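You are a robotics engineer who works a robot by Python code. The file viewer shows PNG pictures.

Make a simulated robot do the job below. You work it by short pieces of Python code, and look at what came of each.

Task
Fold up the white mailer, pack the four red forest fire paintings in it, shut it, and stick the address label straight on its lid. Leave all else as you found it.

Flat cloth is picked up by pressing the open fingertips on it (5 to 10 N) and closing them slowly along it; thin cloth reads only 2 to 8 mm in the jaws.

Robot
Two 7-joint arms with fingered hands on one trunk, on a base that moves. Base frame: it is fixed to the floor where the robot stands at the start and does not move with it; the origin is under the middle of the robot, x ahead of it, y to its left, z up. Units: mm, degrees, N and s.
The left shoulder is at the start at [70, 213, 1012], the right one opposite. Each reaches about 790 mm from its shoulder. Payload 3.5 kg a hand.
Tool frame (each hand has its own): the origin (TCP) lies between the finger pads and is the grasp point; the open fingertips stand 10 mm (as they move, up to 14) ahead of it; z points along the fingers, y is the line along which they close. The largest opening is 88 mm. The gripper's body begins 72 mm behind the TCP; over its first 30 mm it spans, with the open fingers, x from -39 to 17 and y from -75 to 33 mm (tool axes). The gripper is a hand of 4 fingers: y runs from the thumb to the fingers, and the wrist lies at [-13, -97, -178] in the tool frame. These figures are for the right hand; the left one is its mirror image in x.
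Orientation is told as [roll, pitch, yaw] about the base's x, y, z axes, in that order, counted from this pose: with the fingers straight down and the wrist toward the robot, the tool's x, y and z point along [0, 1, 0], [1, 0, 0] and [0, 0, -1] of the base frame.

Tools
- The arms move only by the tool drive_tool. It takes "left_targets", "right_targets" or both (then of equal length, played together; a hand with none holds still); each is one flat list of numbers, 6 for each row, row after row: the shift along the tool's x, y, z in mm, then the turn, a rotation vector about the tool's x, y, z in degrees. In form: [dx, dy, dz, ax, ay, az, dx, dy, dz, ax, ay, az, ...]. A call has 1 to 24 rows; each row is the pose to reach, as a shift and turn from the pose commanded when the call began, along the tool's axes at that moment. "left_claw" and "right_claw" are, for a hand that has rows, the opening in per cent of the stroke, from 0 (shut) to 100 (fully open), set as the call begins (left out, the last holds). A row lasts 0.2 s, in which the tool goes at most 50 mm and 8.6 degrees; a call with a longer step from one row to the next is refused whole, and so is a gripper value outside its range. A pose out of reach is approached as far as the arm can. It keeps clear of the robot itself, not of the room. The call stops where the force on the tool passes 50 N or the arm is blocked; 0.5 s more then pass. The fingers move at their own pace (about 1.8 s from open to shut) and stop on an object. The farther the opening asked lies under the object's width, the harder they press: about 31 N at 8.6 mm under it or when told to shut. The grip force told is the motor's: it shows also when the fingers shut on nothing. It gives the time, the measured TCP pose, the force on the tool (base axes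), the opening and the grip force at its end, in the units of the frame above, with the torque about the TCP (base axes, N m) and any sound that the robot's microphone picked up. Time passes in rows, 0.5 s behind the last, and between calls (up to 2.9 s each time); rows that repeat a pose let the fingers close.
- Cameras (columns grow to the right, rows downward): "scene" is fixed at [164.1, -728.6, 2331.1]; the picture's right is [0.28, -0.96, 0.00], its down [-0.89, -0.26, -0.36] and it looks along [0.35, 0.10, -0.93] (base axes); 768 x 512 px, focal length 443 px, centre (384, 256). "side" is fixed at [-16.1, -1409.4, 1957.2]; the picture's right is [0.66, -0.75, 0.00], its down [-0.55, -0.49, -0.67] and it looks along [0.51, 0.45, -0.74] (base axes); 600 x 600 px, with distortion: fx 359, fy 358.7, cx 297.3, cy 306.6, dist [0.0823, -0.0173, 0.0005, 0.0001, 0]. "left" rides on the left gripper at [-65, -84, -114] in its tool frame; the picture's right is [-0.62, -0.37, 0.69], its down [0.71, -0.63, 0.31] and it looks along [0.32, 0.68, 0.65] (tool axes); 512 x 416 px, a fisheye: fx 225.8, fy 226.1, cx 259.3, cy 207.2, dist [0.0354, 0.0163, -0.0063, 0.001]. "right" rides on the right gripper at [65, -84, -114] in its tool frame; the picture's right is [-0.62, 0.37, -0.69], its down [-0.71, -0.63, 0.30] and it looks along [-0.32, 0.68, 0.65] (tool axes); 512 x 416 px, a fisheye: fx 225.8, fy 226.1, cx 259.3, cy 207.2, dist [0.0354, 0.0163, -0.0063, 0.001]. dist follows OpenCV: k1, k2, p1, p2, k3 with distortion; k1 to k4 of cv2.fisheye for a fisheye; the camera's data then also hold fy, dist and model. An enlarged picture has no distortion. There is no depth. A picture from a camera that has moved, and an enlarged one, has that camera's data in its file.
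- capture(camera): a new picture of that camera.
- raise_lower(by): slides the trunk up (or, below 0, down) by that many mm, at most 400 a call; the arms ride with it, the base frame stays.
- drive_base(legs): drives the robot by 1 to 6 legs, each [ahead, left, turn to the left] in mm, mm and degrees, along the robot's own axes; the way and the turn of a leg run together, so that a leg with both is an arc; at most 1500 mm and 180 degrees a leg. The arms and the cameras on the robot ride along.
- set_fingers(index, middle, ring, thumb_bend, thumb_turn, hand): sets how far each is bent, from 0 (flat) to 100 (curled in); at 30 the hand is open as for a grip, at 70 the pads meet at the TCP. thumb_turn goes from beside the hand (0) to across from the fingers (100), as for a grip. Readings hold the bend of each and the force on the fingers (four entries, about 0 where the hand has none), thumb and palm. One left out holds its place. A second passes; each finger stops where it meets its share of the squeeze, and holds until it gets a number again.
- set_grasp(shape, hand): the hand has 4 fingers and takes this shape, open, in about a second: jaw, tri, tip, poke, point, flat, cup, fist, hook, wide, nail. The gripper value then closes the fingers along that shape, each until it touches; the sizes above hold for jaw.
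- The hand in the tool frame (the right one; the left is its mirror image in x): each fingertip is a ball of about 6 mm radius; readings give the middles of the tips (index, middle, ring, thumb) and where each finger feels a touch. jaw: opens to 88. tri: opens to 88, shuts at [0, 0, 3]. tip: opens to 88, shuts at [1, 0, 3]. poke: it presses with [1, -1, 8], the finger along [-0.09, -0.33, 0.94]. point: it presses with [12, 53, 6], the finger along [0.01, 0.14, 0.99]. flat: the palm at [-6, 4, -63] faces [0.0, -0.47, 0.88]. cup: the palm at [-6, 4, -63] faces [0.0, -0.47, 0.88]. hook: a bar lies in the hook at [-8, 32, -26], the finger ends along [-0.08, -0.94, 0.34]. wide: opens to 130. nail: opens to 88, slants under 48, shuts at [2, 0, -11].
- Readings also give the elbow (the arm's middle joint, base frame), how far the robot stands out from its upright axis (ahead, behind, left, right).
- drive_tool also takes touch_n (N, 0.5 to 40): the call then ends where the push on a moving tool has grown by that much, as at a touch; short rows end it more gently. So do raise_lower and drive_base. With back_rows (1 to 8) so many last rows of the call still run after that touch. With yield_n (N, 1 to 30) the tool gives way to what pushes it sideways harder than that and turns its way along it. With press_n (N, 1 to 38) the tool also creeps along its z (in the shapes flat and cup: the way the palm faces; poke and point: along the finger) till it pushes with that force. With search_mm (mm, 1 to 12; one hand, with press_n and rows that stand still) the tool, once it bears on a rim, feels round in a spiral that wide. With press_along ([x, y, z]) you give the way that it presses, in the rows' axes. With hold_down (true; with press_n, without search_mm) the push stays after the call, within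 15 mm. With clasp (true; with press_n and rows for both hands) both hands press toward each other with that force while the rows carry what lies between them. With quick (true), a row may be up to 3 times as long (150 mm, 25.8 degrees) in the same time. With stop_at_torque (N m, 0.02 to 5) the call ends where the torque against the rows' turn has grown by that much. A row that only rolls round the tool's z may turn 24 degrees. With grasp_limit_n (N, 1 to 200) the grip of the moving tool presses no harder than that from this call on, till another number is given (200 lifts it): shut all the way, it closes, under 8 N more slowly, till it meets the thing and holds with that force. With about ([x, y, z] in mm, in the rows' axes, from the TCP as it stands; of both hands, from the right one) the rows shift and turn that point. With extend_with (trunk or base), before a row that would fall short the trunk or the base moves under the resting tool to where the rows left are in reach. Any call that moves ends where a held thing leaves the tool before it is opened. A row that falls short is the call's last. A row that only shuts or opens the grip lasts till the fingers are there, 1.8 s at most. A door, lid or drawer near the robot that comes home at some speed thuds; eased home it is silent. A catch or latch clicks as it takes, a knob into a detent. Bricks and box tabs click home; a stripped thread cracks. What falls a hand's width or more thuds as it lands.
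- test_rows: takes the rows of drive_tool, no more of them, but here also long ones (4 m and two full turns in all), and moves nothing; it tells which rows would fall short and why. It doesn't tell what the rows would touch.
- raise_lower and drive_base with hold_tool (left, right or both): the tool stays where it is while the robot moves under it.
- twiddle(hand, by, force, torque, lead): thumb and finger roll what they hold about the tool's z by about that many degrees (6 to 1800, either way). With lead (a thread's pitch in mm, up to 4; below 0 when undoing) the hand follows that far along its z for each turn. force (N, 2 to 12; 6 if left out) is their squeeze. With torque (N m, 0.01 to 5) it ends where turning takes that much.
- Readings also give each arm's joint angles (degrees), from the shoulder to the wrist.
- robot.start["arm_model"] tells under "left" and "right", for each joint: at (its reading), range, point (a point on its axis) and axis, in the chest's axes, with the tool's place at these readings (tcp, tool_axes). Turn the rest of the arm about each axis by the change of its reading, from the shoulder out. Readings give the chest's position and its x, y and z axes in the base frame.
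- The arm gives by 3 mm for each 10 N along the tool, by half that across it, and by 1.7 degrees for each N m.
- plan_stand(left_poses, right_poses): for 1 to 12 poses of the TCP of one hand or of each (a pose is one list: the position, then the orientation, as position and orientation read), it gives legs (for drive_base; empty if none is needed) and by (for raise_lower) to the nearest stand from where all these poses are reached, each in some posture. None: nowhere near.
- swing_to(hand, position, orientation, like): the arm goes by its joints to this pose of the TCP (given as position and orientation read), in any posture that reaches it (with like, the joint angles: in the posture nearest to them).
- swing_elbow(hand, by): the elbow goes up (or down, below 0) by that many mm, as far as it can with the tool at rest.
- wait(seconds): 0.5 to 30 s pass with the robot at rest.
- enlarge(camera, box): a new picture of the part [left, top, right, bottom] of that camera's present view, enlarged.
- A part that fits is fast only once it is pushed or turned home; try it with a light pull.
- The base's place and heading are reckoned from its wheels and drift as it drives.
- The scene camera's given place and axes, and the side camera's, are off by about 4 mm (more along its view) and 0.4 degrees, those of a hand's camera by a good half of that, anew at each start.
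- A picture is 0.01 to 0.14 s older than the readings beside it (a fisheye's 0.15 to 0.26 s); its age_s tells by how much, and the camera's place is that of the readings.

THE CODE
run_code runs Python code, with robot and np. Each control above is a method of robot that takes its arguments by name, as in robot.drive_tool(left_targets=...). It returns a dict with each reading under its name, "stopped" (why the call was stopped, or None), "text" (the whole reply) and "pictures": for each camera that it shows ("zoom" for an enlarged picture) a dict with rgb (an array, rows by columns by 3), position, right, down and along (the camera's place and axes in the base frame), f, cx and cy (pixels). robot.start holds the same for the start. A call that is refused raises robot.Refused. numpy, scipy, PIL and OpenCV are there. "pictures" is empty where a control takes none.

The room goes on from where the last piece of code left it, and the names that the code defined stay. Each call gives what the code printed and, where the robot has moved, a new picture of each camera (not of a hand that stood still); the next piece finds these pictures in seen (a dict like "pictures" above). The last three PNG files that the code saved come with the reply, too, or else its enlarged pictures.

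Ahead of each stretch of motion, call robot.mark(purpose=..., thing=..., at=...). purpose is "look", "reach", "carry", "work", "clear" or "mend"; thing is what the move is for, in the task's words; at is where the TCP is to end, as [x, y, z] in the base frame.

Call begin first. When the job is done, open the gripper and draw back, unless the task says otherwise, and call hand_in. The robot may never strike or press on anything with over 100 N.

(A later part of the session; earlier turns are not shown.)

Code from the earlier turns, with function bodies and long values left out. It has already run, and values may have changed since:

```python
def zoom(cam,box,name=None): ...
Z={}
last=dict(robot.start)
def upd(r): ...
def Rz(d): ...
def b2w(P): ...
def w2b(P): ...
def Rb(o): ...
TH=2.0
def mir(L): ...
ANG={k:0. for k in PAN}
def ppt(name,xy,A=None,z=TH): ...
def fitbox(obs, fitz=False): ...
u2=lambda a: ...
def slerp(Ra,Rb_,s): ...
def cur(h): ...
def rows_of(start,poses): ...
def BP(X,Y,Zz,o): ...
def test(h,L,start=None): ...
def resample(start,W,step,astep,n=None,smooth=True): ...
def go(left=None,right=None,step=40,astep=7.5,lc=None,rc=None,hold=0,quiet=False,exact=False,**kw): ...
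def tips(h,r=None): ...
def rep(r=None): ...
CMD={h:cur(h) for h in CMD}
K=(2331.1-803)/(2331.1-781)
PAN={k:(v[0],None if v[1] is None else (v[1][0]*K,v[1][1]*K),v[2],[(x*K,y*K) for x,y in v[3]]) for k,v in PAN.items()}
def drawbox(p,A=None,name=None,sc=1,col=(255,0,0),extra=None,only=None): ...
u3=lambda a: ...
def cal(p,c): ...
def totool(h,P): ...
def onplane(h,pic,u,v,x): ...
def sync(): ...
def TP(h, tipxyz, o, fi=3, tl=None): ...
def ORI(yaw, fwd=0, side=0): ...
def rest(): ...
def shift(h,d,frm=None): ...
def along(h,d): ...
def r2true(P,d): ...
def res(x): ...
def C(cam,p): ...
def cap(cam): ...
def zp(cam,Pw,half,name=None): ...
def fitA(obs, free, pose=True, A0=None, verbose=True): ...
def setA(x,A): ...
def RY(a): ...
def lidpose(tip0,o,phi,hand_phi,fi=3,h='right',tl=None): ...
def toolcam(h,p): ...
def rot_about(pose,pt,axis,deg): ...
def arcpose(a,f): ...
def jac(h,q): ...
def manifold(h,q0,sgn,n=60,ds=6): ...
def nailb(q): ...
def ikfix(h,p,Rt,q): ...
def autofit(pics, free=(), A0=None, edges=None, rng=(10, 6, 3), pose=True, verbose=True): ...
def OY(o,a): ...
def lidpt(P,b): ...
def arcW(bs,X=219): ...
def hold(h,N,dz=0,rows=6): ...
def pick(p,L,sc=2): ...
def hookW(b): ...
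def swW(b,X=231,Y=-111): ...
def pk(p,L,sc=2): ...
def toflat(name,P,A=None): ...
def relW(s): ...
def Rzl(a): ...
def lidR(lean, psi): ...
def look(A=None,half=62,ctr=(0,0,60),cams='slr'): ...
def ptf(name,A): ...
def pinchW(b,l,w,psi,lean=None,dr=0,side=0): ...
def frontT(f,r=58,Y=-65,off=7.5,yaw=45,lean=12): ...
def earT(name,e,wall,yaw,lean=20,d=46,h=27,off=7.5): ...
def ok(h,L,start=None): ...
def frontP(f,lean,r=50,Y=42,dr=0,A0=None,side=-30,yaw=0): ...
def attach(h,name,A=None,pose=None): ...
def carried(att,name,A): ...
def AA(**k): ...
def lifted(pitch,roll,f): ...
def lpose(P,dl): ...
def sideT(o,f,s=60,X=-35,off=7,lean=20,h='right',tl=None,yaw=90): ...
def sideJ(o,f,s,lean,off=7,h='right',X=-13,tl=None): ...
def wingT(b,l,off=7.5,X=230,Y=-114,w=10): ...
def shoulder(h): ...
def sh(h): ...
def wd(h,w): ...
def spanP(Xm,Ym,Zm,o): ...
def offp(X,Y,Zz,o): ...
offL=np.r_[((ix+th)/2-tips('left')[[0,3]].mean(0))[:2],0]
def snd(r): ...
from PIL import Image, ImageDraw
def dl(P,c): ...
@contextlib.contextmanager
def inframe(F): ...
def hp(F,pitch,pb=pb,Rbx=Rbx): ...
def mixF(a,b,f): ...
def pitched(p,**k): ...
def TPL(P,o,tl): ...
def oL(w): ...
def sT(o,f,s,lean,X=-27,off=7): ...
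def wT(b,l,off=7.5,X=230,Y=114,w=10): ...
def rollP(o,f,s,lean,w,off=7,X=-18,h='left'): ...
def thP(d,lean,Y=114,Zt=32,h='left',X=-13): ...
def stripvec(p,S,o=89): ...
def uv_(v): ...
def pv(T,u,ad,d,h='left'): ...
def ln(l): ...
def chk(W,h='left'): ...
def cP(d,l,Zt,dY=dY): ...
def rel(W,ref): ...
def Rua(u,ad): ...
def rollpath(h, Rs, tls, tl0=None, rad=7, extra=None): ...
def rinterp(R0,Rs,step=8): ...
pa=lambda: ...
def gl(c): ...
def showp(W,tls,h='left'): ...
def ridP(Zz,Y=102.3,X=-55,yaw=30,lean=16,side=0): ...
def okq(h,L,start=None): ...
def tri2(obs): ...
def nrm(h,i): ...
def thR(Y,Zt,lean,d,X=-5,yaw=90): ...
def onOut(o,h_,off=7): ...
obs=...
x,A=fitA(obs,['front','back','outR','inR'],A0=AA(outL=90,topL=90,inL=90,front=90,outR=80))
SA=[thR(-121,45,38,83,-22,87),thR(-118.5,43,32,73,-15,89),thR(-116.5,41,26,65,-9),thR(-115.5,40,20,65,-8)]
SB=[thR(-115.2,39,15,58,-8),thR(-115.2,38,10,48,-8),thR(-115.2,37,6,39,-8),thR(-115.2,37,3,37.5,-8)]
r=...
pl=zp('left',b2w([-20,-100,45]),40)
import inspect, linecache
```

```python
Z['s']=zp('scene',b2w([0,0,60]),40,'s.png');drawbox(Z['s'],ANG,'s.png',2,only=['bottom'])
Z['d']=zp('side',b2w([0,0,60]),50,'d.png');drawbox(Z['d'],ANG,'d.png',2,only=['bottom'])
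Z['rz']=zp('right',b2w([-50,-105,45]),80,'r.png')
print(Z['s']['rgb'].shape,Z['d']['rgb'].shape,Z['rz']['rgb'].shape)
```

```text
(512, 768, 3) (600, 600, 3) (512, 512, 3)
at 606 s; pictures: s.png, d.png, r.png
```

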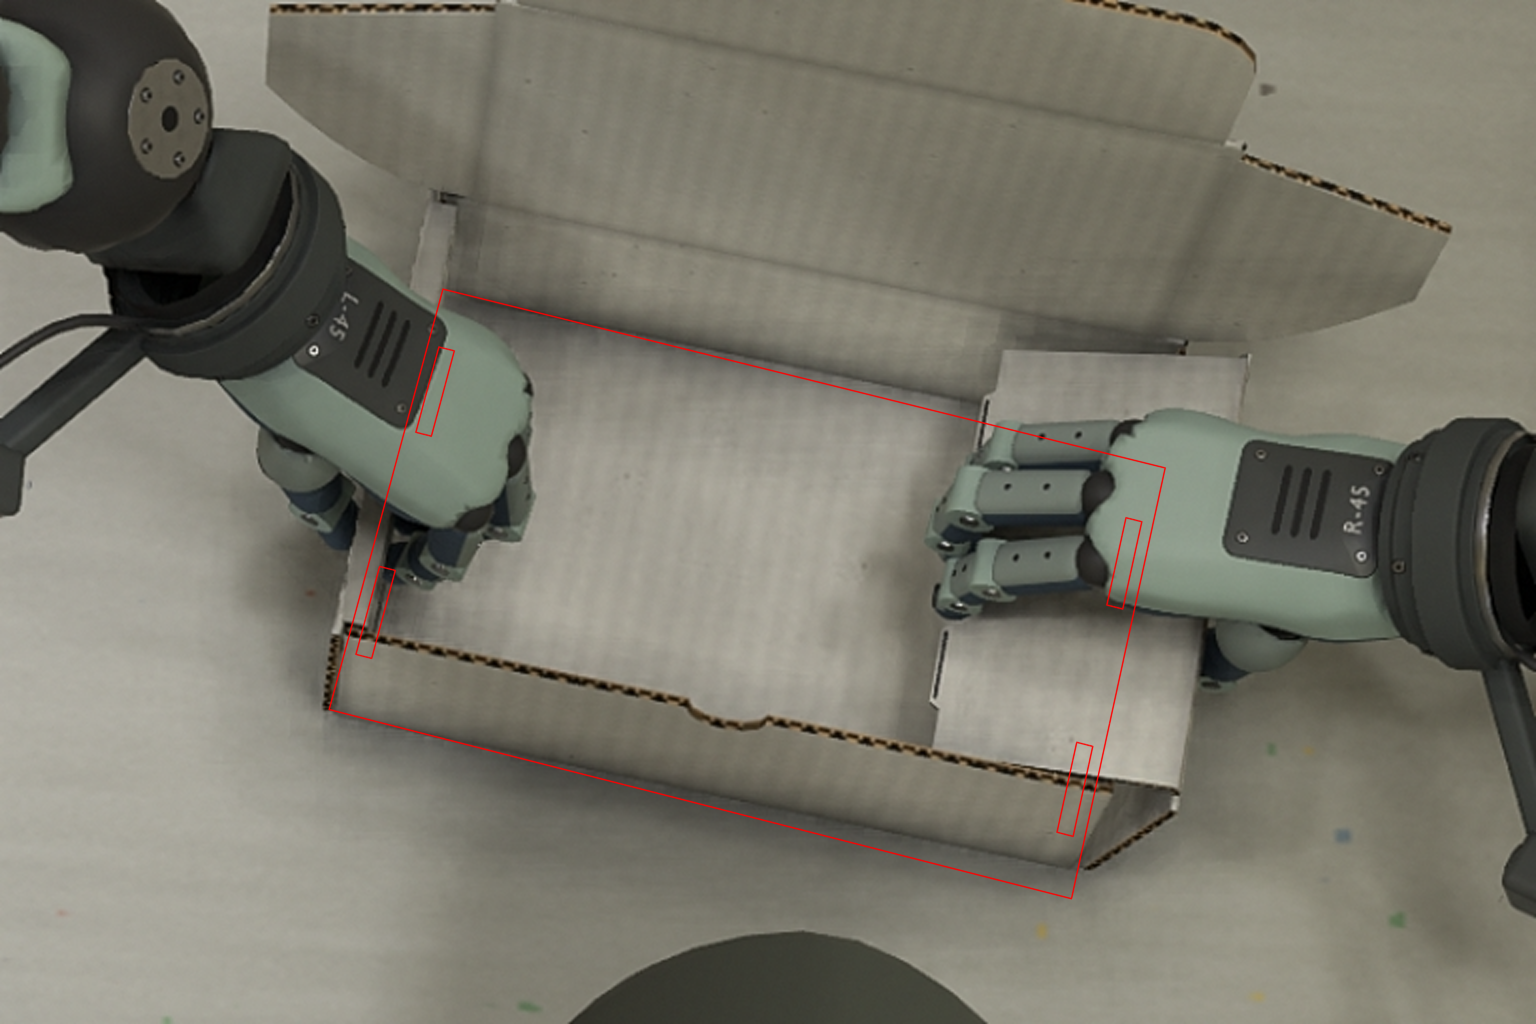

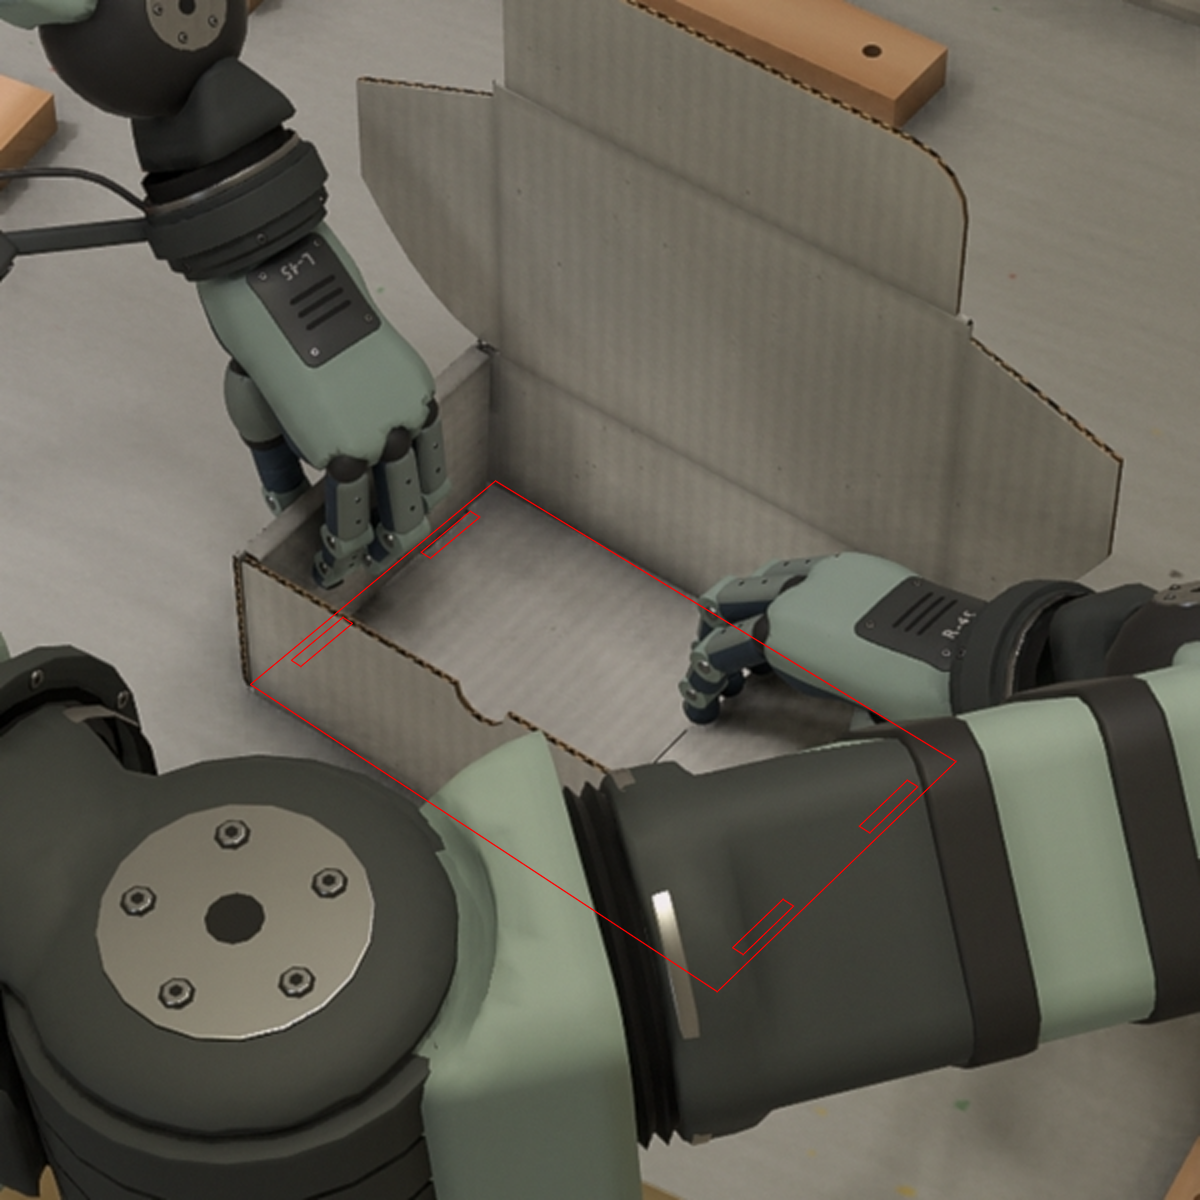

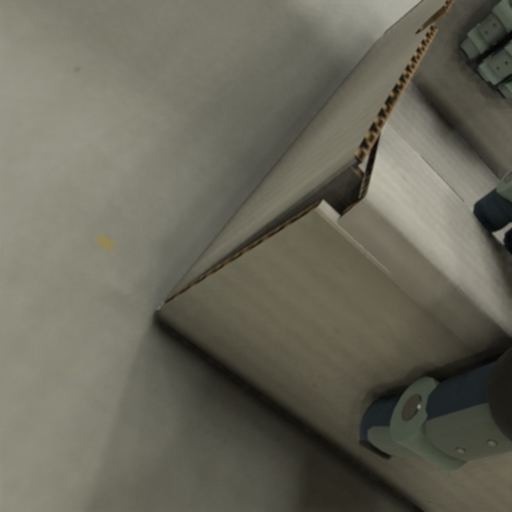

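```python
print(PAN['front'])
obs=pk(Z['s'],[(346,628,'front',(-135.5,105)),(1112,790,'front',(-135.5,-105)),(1243,146,'lid',(265.7,-97.6)),(1450,230,'wingR',(238,-157.2)),(1414,298,'wingR',(193.2,-157.2)),(270,8,'wingL',(238,157.2)),(266,84,'wingL',(193.2,157.2)),(326,708,'outL',(-67.5,107.5)),(1086,868,'outR',(-67.5,-107.5)),(1178,810,'outR',(-67.5,-177.9)),(1249,356,'outR',(67.5,-177.9)),(1003,350,'inR',(61.1,-251.4))])
obs+=pk(Z['d'],[(243,556,'front',(-135.5,105)),(250,685,'outL',(-67.5,107.5)),(359,80,'wingL',(238,157.2)),(361,175,'wingL',(193.2,157.2)),(1121,461,'wingR',(238,-157.2)),(1110,553,'wingR',(193.2,-157.2)),(970,320,'lid',(265.7,-97.6)),(496,82,'lid',(265.7,97.6))])
obs+=pk(Z['rz'],[(163,303,'outR',(-67.5,-107.5)),(323,200,'outR',(-67.5,-177.9)),(360,160,'front',(-135.5,-105))],sc=1)
x,A=fitA(obs,['front','back','lid','wingL','wingR','outR','topR','inR'])
x2,A2=fitA(obs,['front','back','lid','wingL','wingR','outR','topR','inR','roll','pitch','dz'])
drawbox(Z['s'],ANG,None,2)
```

```text
('bottom', (-67.03490097413071, 0.0), (0, 1), [(-67.03490097413071, -104.98848461389588), (-135.54851299916135, -104.98848461389588), (-135.54851299916135, -10.843881039932908), (-125.19753564286175, 0.0), (-135.54851299916135, 10.843881039932908), (-135.54851299916135, 104.98848461389588), (-67.03490097413071, 104.98848461389588)])
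pose [ 755.5 -759.7    3. ] angles {'front': 89.6, 'back': 90.3, 'lid': -0.4, 'wingL': 3.7, 'wingR': -2.0, 'outR': 75.8, 'topR': 44.6, 'inR': 77.4} 
res [-0.  -0.  -1.4 -0.3 -0.4  0.6 -0.2  0.3 -0.3 -0.  -0.6  0.8 -0.6 -0.3  1.5  0.7 -3.9 -0.  -0.8 -0.8  0.2 -0.3  0.  -0.   1.2 -0.3  0.7  0.6 -0.5 -0.8  0.4 -0.3  0.6 -0.7 -0.1  0.7  0.5  0.3  0.1
 -1.1 -2.3  1.2 -0.7  0.9 -1.  -0.4]
pose [ 754.8 -760.     3.1] angles {'front': 89.3, 'back': 90.4, 'lid': -0.0, 'wingL': 3.3, 'wingR': -1.8, 'outR': 75.8, 'topR': 47.0, 'inR': 74.8, 'roll': -0.1, 'pitch': 0.5, 'dz': 0.7} 
res [ 0.2  0.1 -0.9 -0.3 -0.3  0.5 -0.1  0.3 -0.1  0.  -0.6  0.8 -0.5 -0.3  1.8  1.1 -3.4  0.2 -0.2 -1.3  0.5 -0.4  0.  -0.   1.  -0.6  0.4  0.4 -0.4 -0.8  0.4 -0.2  0.6 -0.8 -0.   0.7  0.5  0.2  0.
 -1.  -2.2  0.3  0.3  0.4 -0.3 -1.3]
at 606 s; pictures: none, as the robot has not moved
```

```python
setA(x,A)
look(half=40)
rep()
print(tips('right'));print([nrm('right',i) for i in range(4)])
for pn,xy in [('outR',(0,-177.9)),('topR',(0,-183.85)),('inR',(0,-251.4)),('inR',(35,-254.8))]: print(pn,ppt(pn,xy,ANG,0),ppt(pn,xy,ANG,2))
print(last['right_fingertips'],last['right_touch'],last['right_finger bends'] if 'right_finger bends' in last else [k for k in last if k.startswith('right')])
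ks=sorted([k for k in linecache.cache if k.startswith('code')],key=lambda k:int(k[4:]))
print(ks[-12:])
```

```text
t 605.9 stopped: None ["right joints allow a turn about the tool's z of: [320.0, -130.0]"]
  left [-31.  100.2  45.5] [ -0.3   0.3 -97.7] F [-1.   4.3 -1. ] w 4.6 ff [8.3, 1.9, 1.4, 0.0, 14.8, 0.0] q [108   2   8  82 -32 -31 -88] dcmd [ 0.2  2.1 -0.2]
  right [-15.6 -89.9  51.2] [  0.  -20.   87.5] F [-0.  -2.8  1.4] w 63.0 ff [5.0, 1.2, 0.1, 0.0, 8.1, 0.1] q [  97   46   36   95  -11  -28 -109] dcmd [ 1.1 -1.8 -1.8]
[[ -19.7  -58.3   58. ]
 [  -5.   -58.    59.3]
 [   8.8  -62.9   62. ]
 [ -16.8 -123.5   33.9]]
[array([ 0.1, -0.2, -2.9]), array([-0.5, -2.6, -4.2]), None, array([-1.3,  4.3,  2.1])]
outR [[   0.  -125.7   69.1]] [[   0.  -123.7   69.5]]
topR [[   0.  -122.6   74.9]] [[   0.  -120.9   73.9]]
inR [[  0.  -57.1  54.8]] [[  0.  -57.7  52.9]]
inR [[ 35.  -53.9  53.7]] [[ 35.  -54.5  51.8]]
[[5.5, 31.8, 4.4], [-9.1, 33.2, 3.5], [-23.1, 30.1, -0.5], [-0.3, -37.5, 4.8]] [[5.4, 30.6, 7.0], [-8.7, 29.3, 6.6], None, [1.2, -32.8, 4.3]] ['right_position', 'right_orientation', 'right_contact_force', 'right_torque', 'right_width', 'right_gripper_force', 'right_shape', 'right_bend', 'right_finger forces', 'right_fingertips', 'right_joint angles', 'right_elbow', "right joints allow a turn about the tool's z of", 'right_mean force', 'right_touch', 'right hand out of reach, approached as far as the arm can', 'right_still pressing with']
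['code299', 'code300', 'code301', 'code302', 'code303', 'code304', 'code305', 'code306', 'code307', 'code308', 'code309', 'code310']
at 606 s; pictures: s.png, l.png, r.png
```

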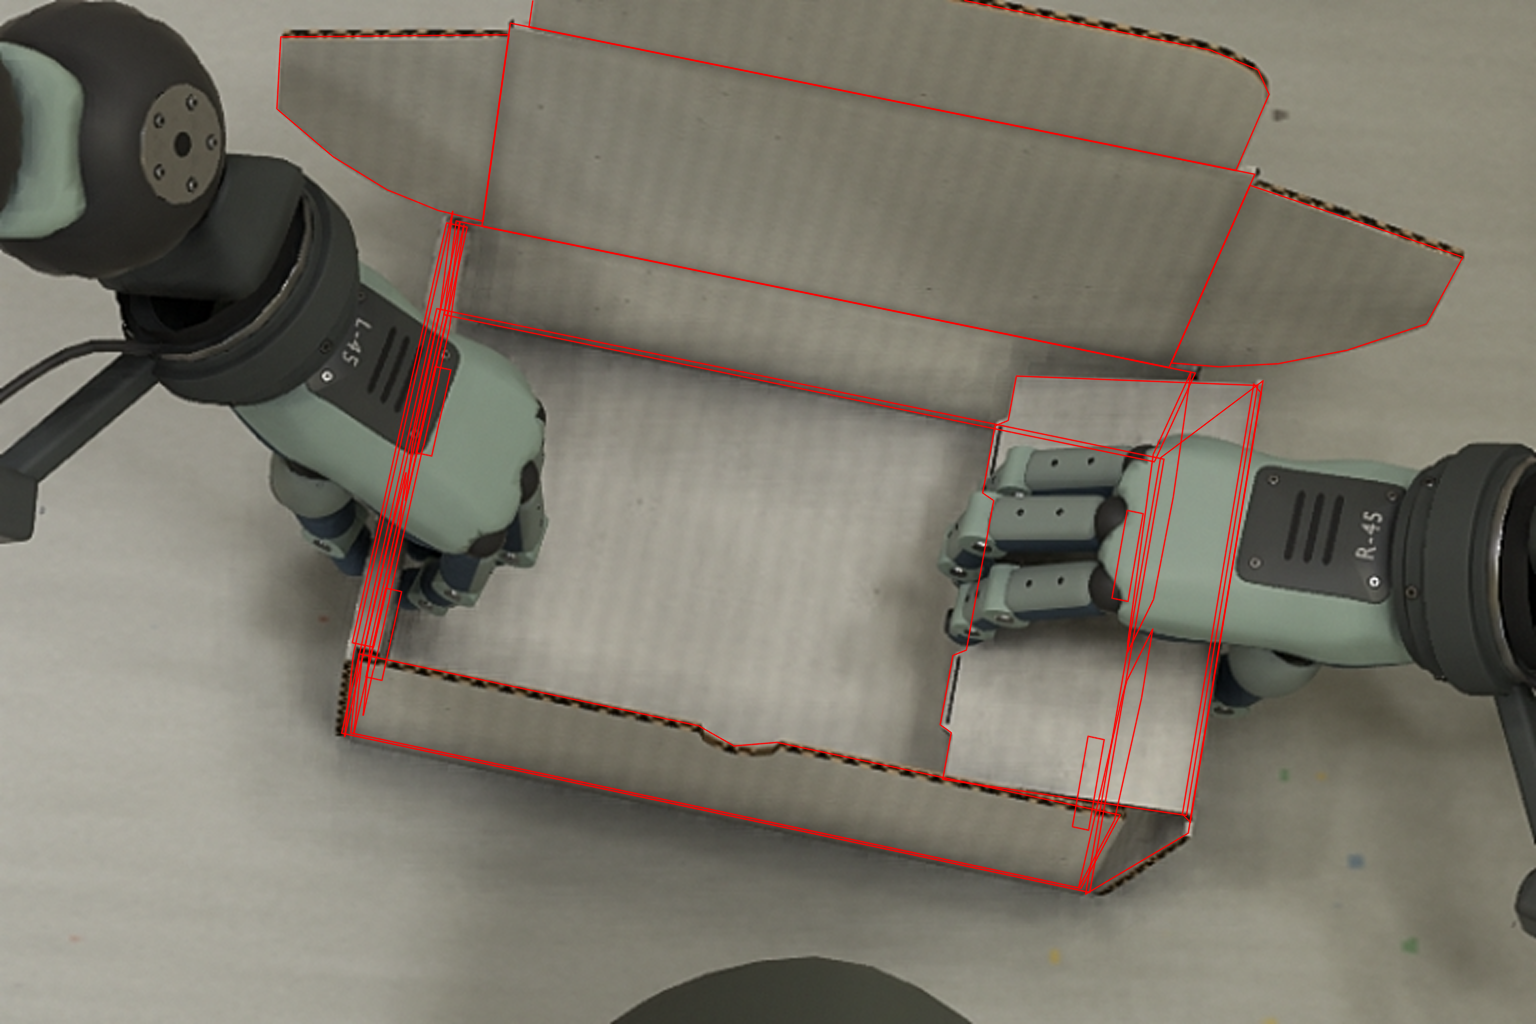

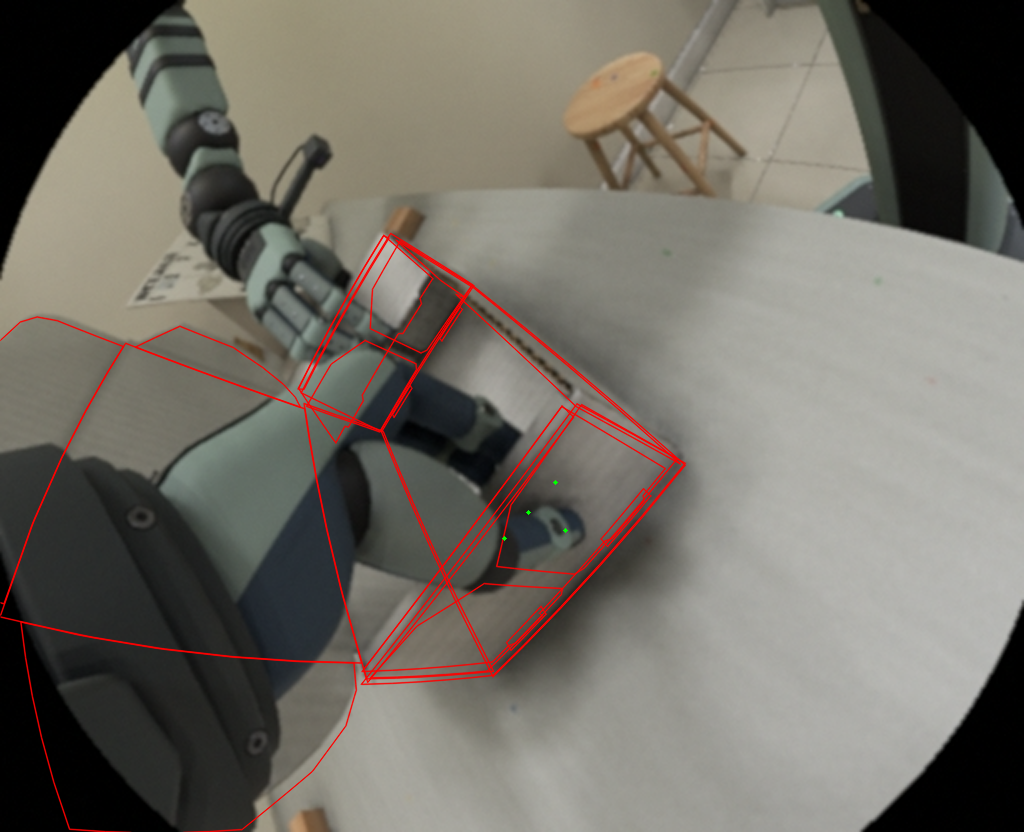

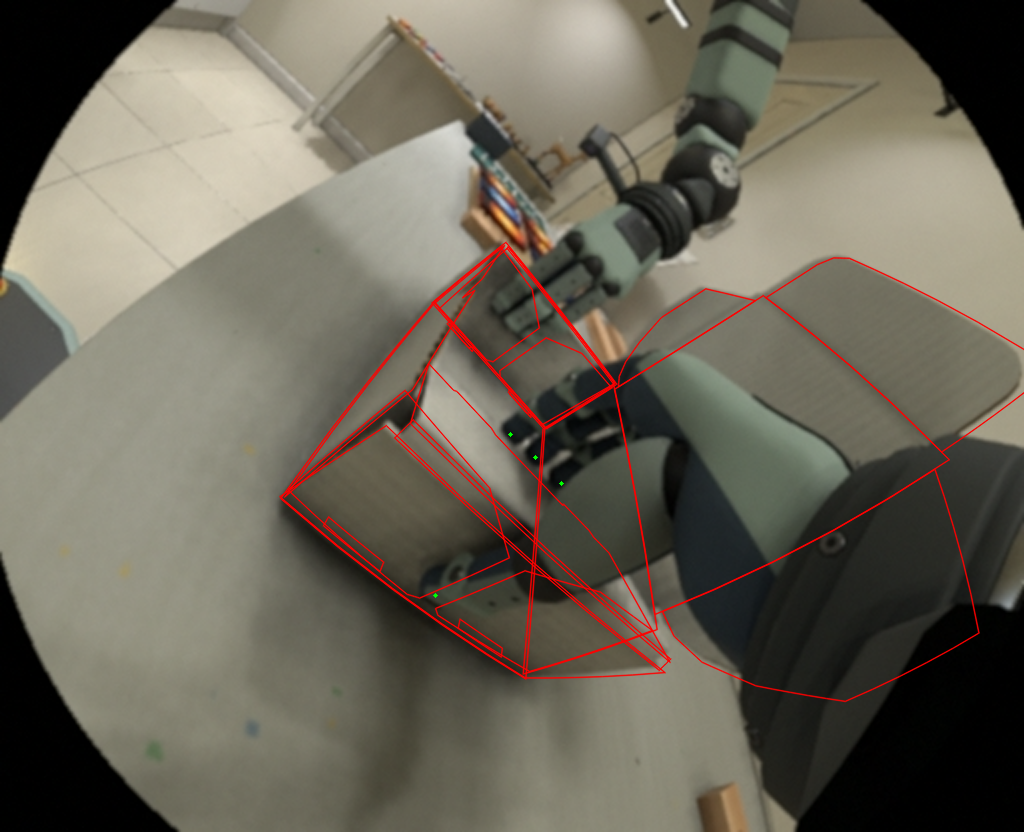

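```python
SA=[thR(-121,36,25,65,-15,88),thR(-118,38,27,65,-14,89),thR(-115.5,39.5,26,65,-13,90),thR(-114.8,40,23,65,-12,90)]
SB=[thR(-115,39.5,17,59,-12),thR(-115,39,12,50,-12),thR(-115,38,7,41,-12),thR(-115,37,3,37.5,-12)]
print([np.round(w2b(w[0])-w2b(CMD['right'][0]),1) for w in SA])
assert ok('right',SA+SB)
robot.mark(purpose='work',thing='right side wall of the mailer (roll it over the ears)',at=SB[-1][0].tolist())
r=go(right=SA,exact=True);print(tips('right'),last['right_fingertips'],[nrm('right',i) for i in range(4)])
look(AA(outR=90,topR=45,inR=75),40,(0,-30,60),cams='sr');pl=zp('left',b2w([-20,-100,45]),40);Image.fromarray(pl['rgb']).resize((1024,1024),Image.BICUBIC).save('a.png')
```

```text
[array([ 2.7, -4.3, -1.4]), array([ 3.2, -1.8,  1.5]), array([3.7, 1. , 2.5]), array([4.7, 2.5, 1.5])]
t 607.3 stopped: None ["right joints allow a turn about the tool's z of: [330.0, -130.0]"]
  left [-30.8 100.6  45.7] [ -0.4   0.4 -97.6] F [-0.4  3.6  0.5] w 4.4 ff [9.1, 1.7, 0.9, 0.0, 15.5, 0.1] q [108   2   8  82 -32 -31 -88] dcmd [ 0.4  2.5 -0. ]
  right [ -9.4 -88.   53.2] [  0.1 -22.9  90. ] F [-0.  -4.2  0. ] w 42.3 ff [0.3, 0.1, 0.1, 0.1, 3.7, 0.0] q [  94   45   38   91  -14  -33 -109] dcmd [ 2.6 -2.3 -1.3]
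[[ -13.4  -65.1   59.2]
 [   1.   -64.2   60.3]
 [  13.1  -66.7   62.1]
 [  -9.1 -115.2   38.8]] [[4.0, 23.4, 3.4], [-10.4, 24.7, 2.7], [-22.5, 23.1, 0.1], [-0.4, -30.7, 2.7]] [None, None, None, array([-1.2,  5.2, -0.4])]
at 607 s; pictures: scene, right, side, s.png, r.png, a.png
```

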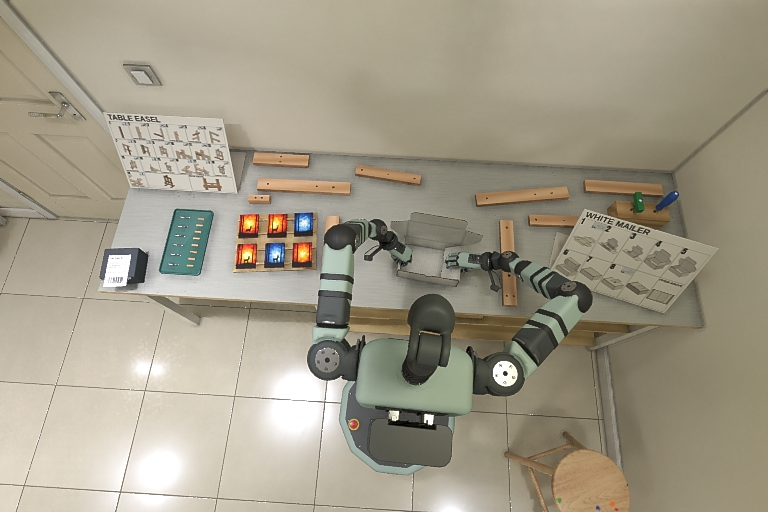

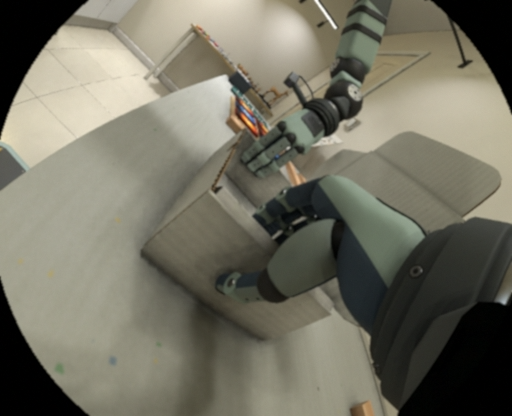

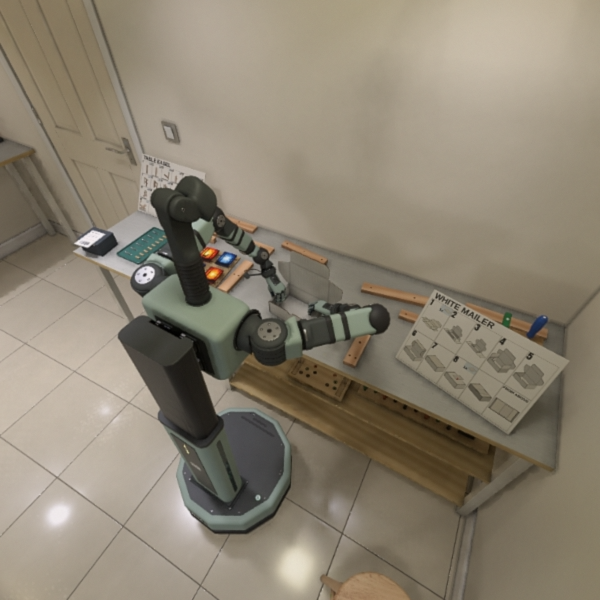

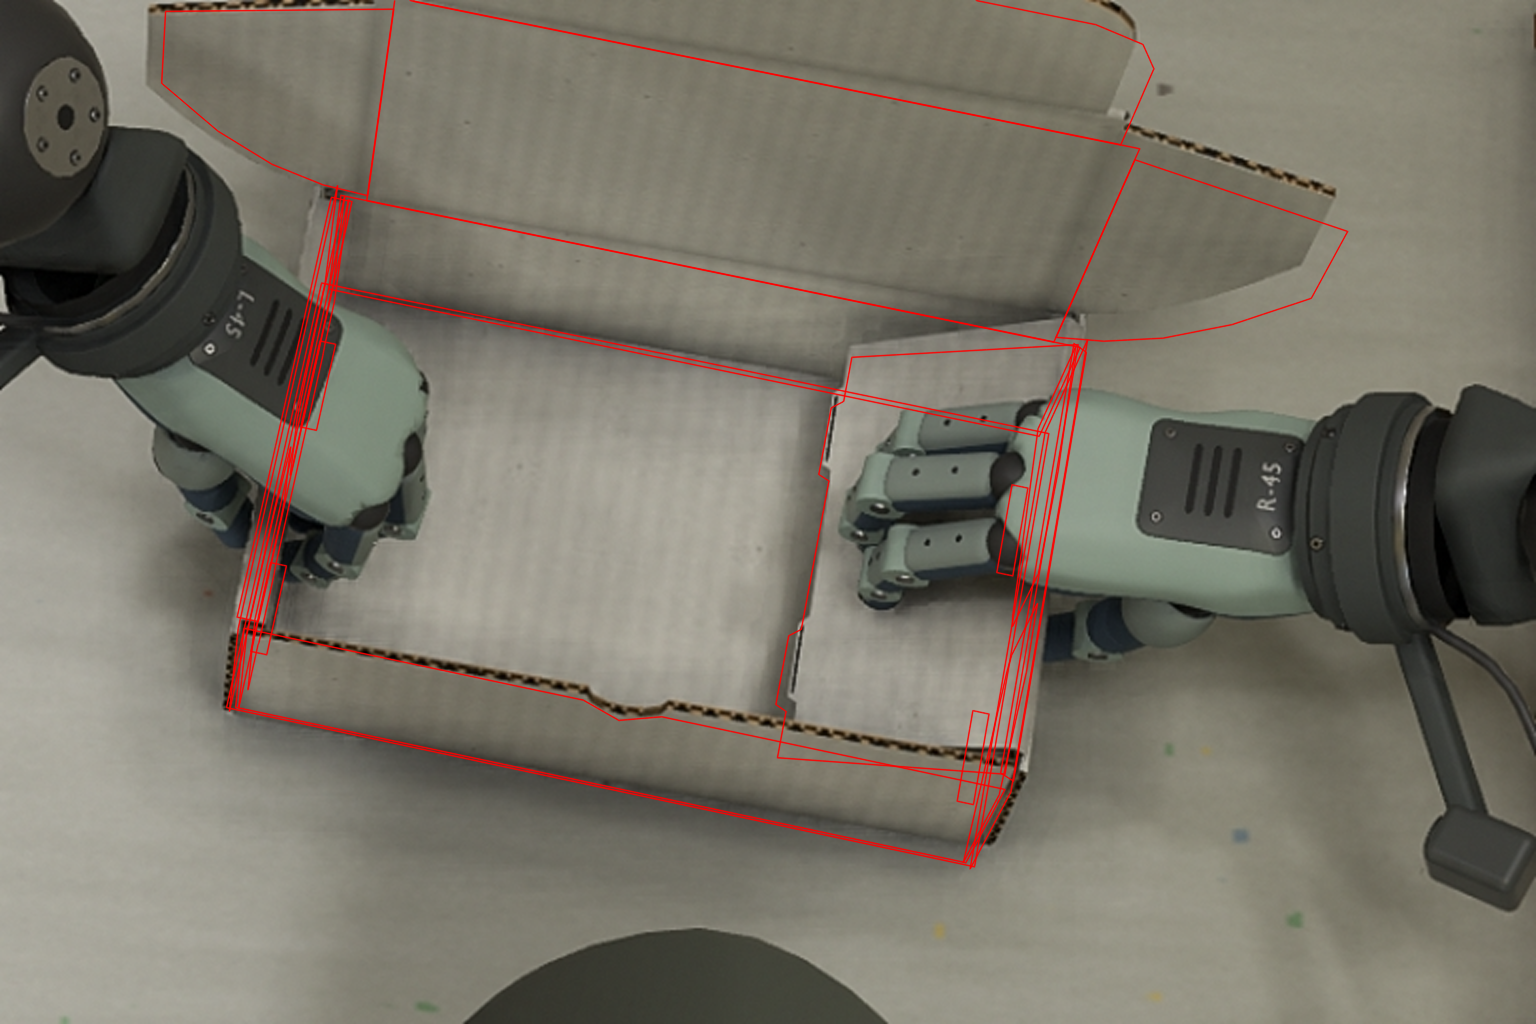

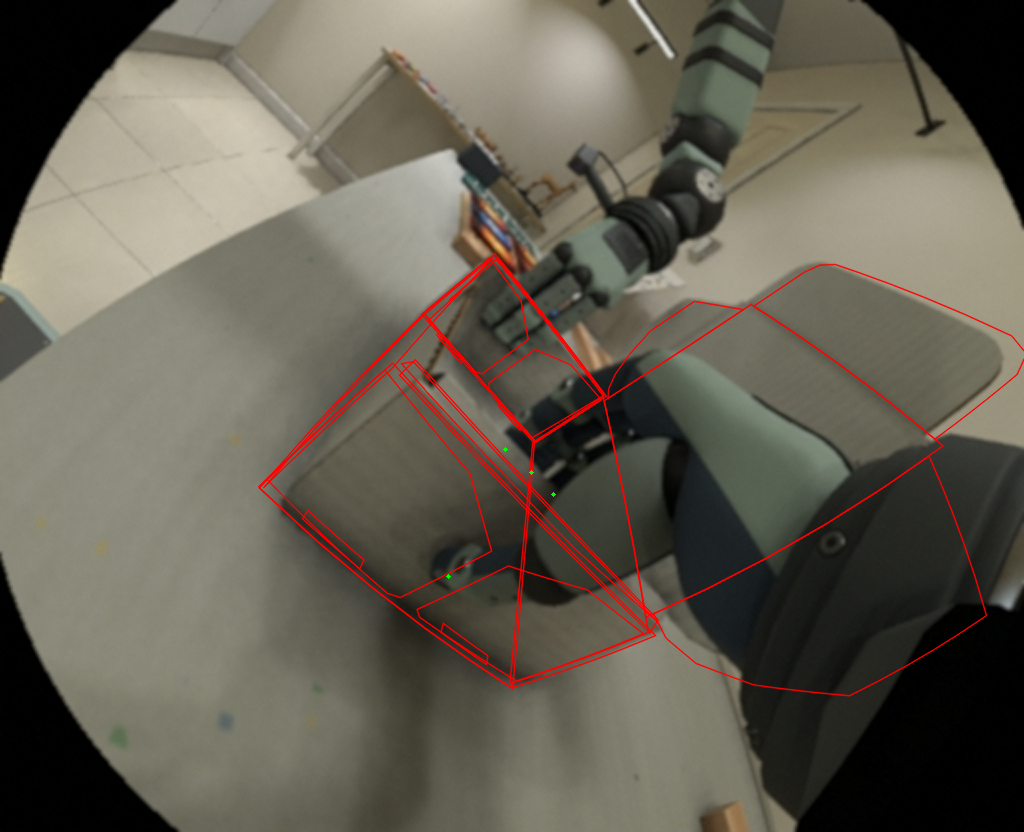

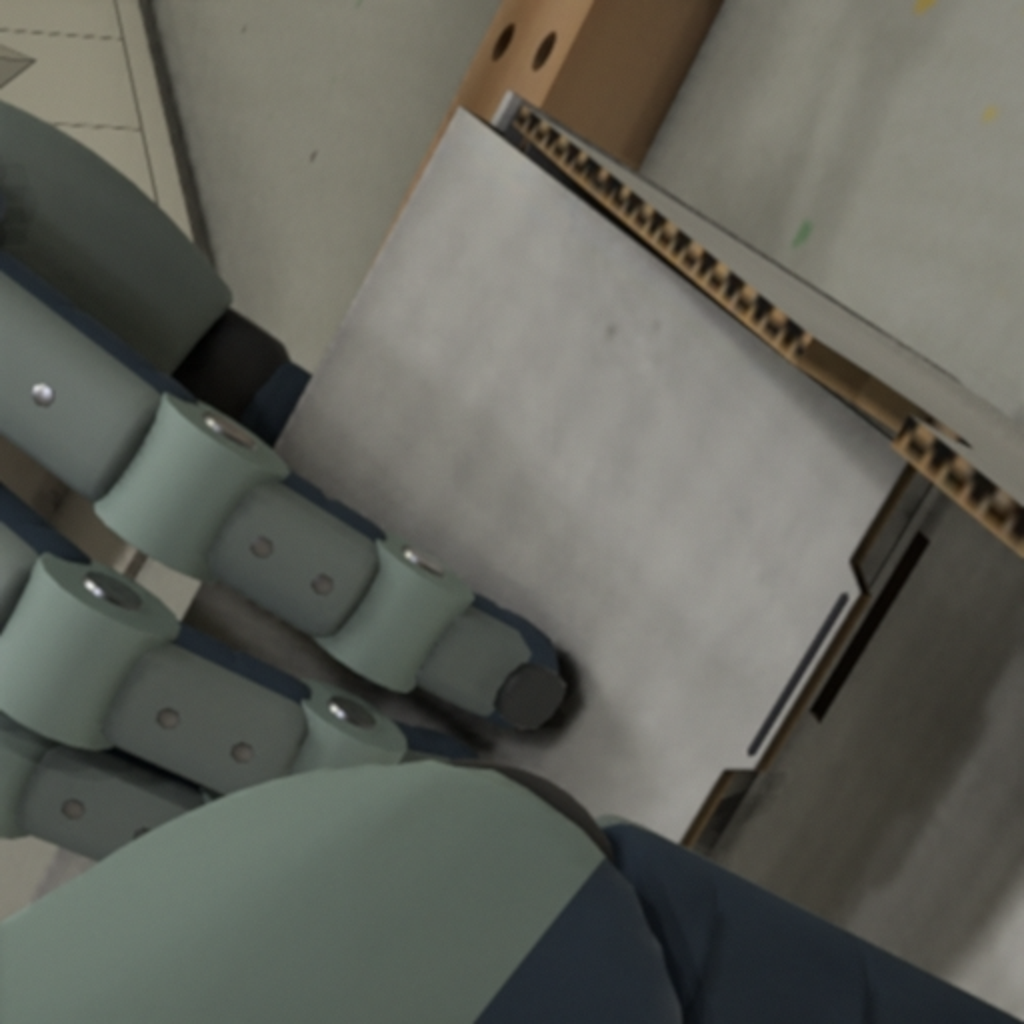

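```python
obs=pk(Z['s'],[(243,626,'front',(-135.5,105)),(1020,761,'front',(-135.5,-105)),(1127,115,'lid',(265.7,-97.6)),(1335,193,'wingR',(238,-157.2)),(1300,265,'wingR',(193.2,-157.2)),(150,10,'wingL',(238,157.2)),(147,85,'wingL',(193.2,157.2)),(226,708,'outL',(-67.5,107.5)),(989,843,'outR',(-67.5,-107.5)),(1024,772,'outR',(-67.5,-177.9)),(850,347,'inR',(61.1,-251.4))])
obs+=pk(Z['r'],[(287,497,'outR',(-67.5,-107.5))])
x,A=fitA(obs,['front','outR','inR'],A0=AA(outR=90,topR=45,inR=75));setA(x,A)
print(tips('right'),w2b(CMD['right'][0]),w2b(cur('right')[0]))
SB=[thR(-114.5,39,19,52,-12),thR(-114.5,38.5,13,47,-13),thR(-114.5,38,8,41,-14),thR(-114.5,37,3,37.5,-14)]
print([np.round(w2b(w[0])-w2b(CMD['right'][0]),1) for w in SB])
assert ok('right',SB)
r=go(right=SB,exact=True,rc=29);print(tips('right'),last['right_fingertips'],[nrm('right',i) for i in range(4)])
look(AA(outR=90,topR=55,inR=95),40,(0,-30,60),cams='sr');pl=zp('left',b2w([-20,-100,45]),40);Image.fromarray(pl['rgb']).resize((1024,1024),Image.BICUBIC).save('a.png')
```

```text
pose [ 759.4 -757.5    5. ] angles {'front': 89.9, 'outR': 88.6, 'inR': 80.0} 
res [ 0.7 -0.2 -2.7  0.1  0.   1.2  0.1  0.7 -0.2 -0.5 -0.2  0.7 -0.3 -0.2  1.3  0.4 -4.  -0.1 -0.5 -1.6  0.9 -1.  -4.5  2. ]
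[[ -19.8  -66.4   59.2]
 [  -5.4  -66.    60.3]
 [   6.7  -68.9   62.1]
 [ -17.1 -116.6   38.8]] [-19.  -87.   54.5] [-16.6 -89.4  53.2]
[array([ 7. , -3.5, -5.2]), array([ 6. , -5. , -8.8]), array([  5. ,  -7.4, -11.7]), array([  5. ,  -8.8, -14.6])]
t 608.6 stopped: None ["right joints allow a turn about the tool's z of: [290.0, -130.0]"]
  left [-31.4 100.5  46.8] [ -0.4   0.4 -99.6] F [-0.1  4.4 -0.6] w 4.4 ff [9.0, 1.4, 0.7, 0.1, 15.8, 0.0] q [107   2   8  82 -32 -31 -88] dcmd [0.6 3.1 1.1]
  right [-11.2 -98.4  39.1] [-0.2 -2.9 89.9] F [-0.2 -4.2  0.5] w 20.1 ff [1.3, 0.1, 0.1, 0.1, 5.7, 0.0] q [ 103   36   34   93    3  -25 -108] dcmd [ 2.8 -2.5 -0.9]
[[ -16.4  -89.2   37.4]
 [  -2.1  -86.1   36.9]
 [  11.7  -87.4   39.4]
 [ -12.  -115.7   35.9]] [[5.2, 9.1, 2.2], [-9.1, 12.2, 2.9], [-22.9, 11.1, 0.4], [0.7, -17.4, 2.3]] [array([ 1.1, -4.3, -1.2]), None, None, array([0.2, 5.7, 0.6])]
at 609 s; pictures: scene, right, side, s.png, r.png, a.png
```

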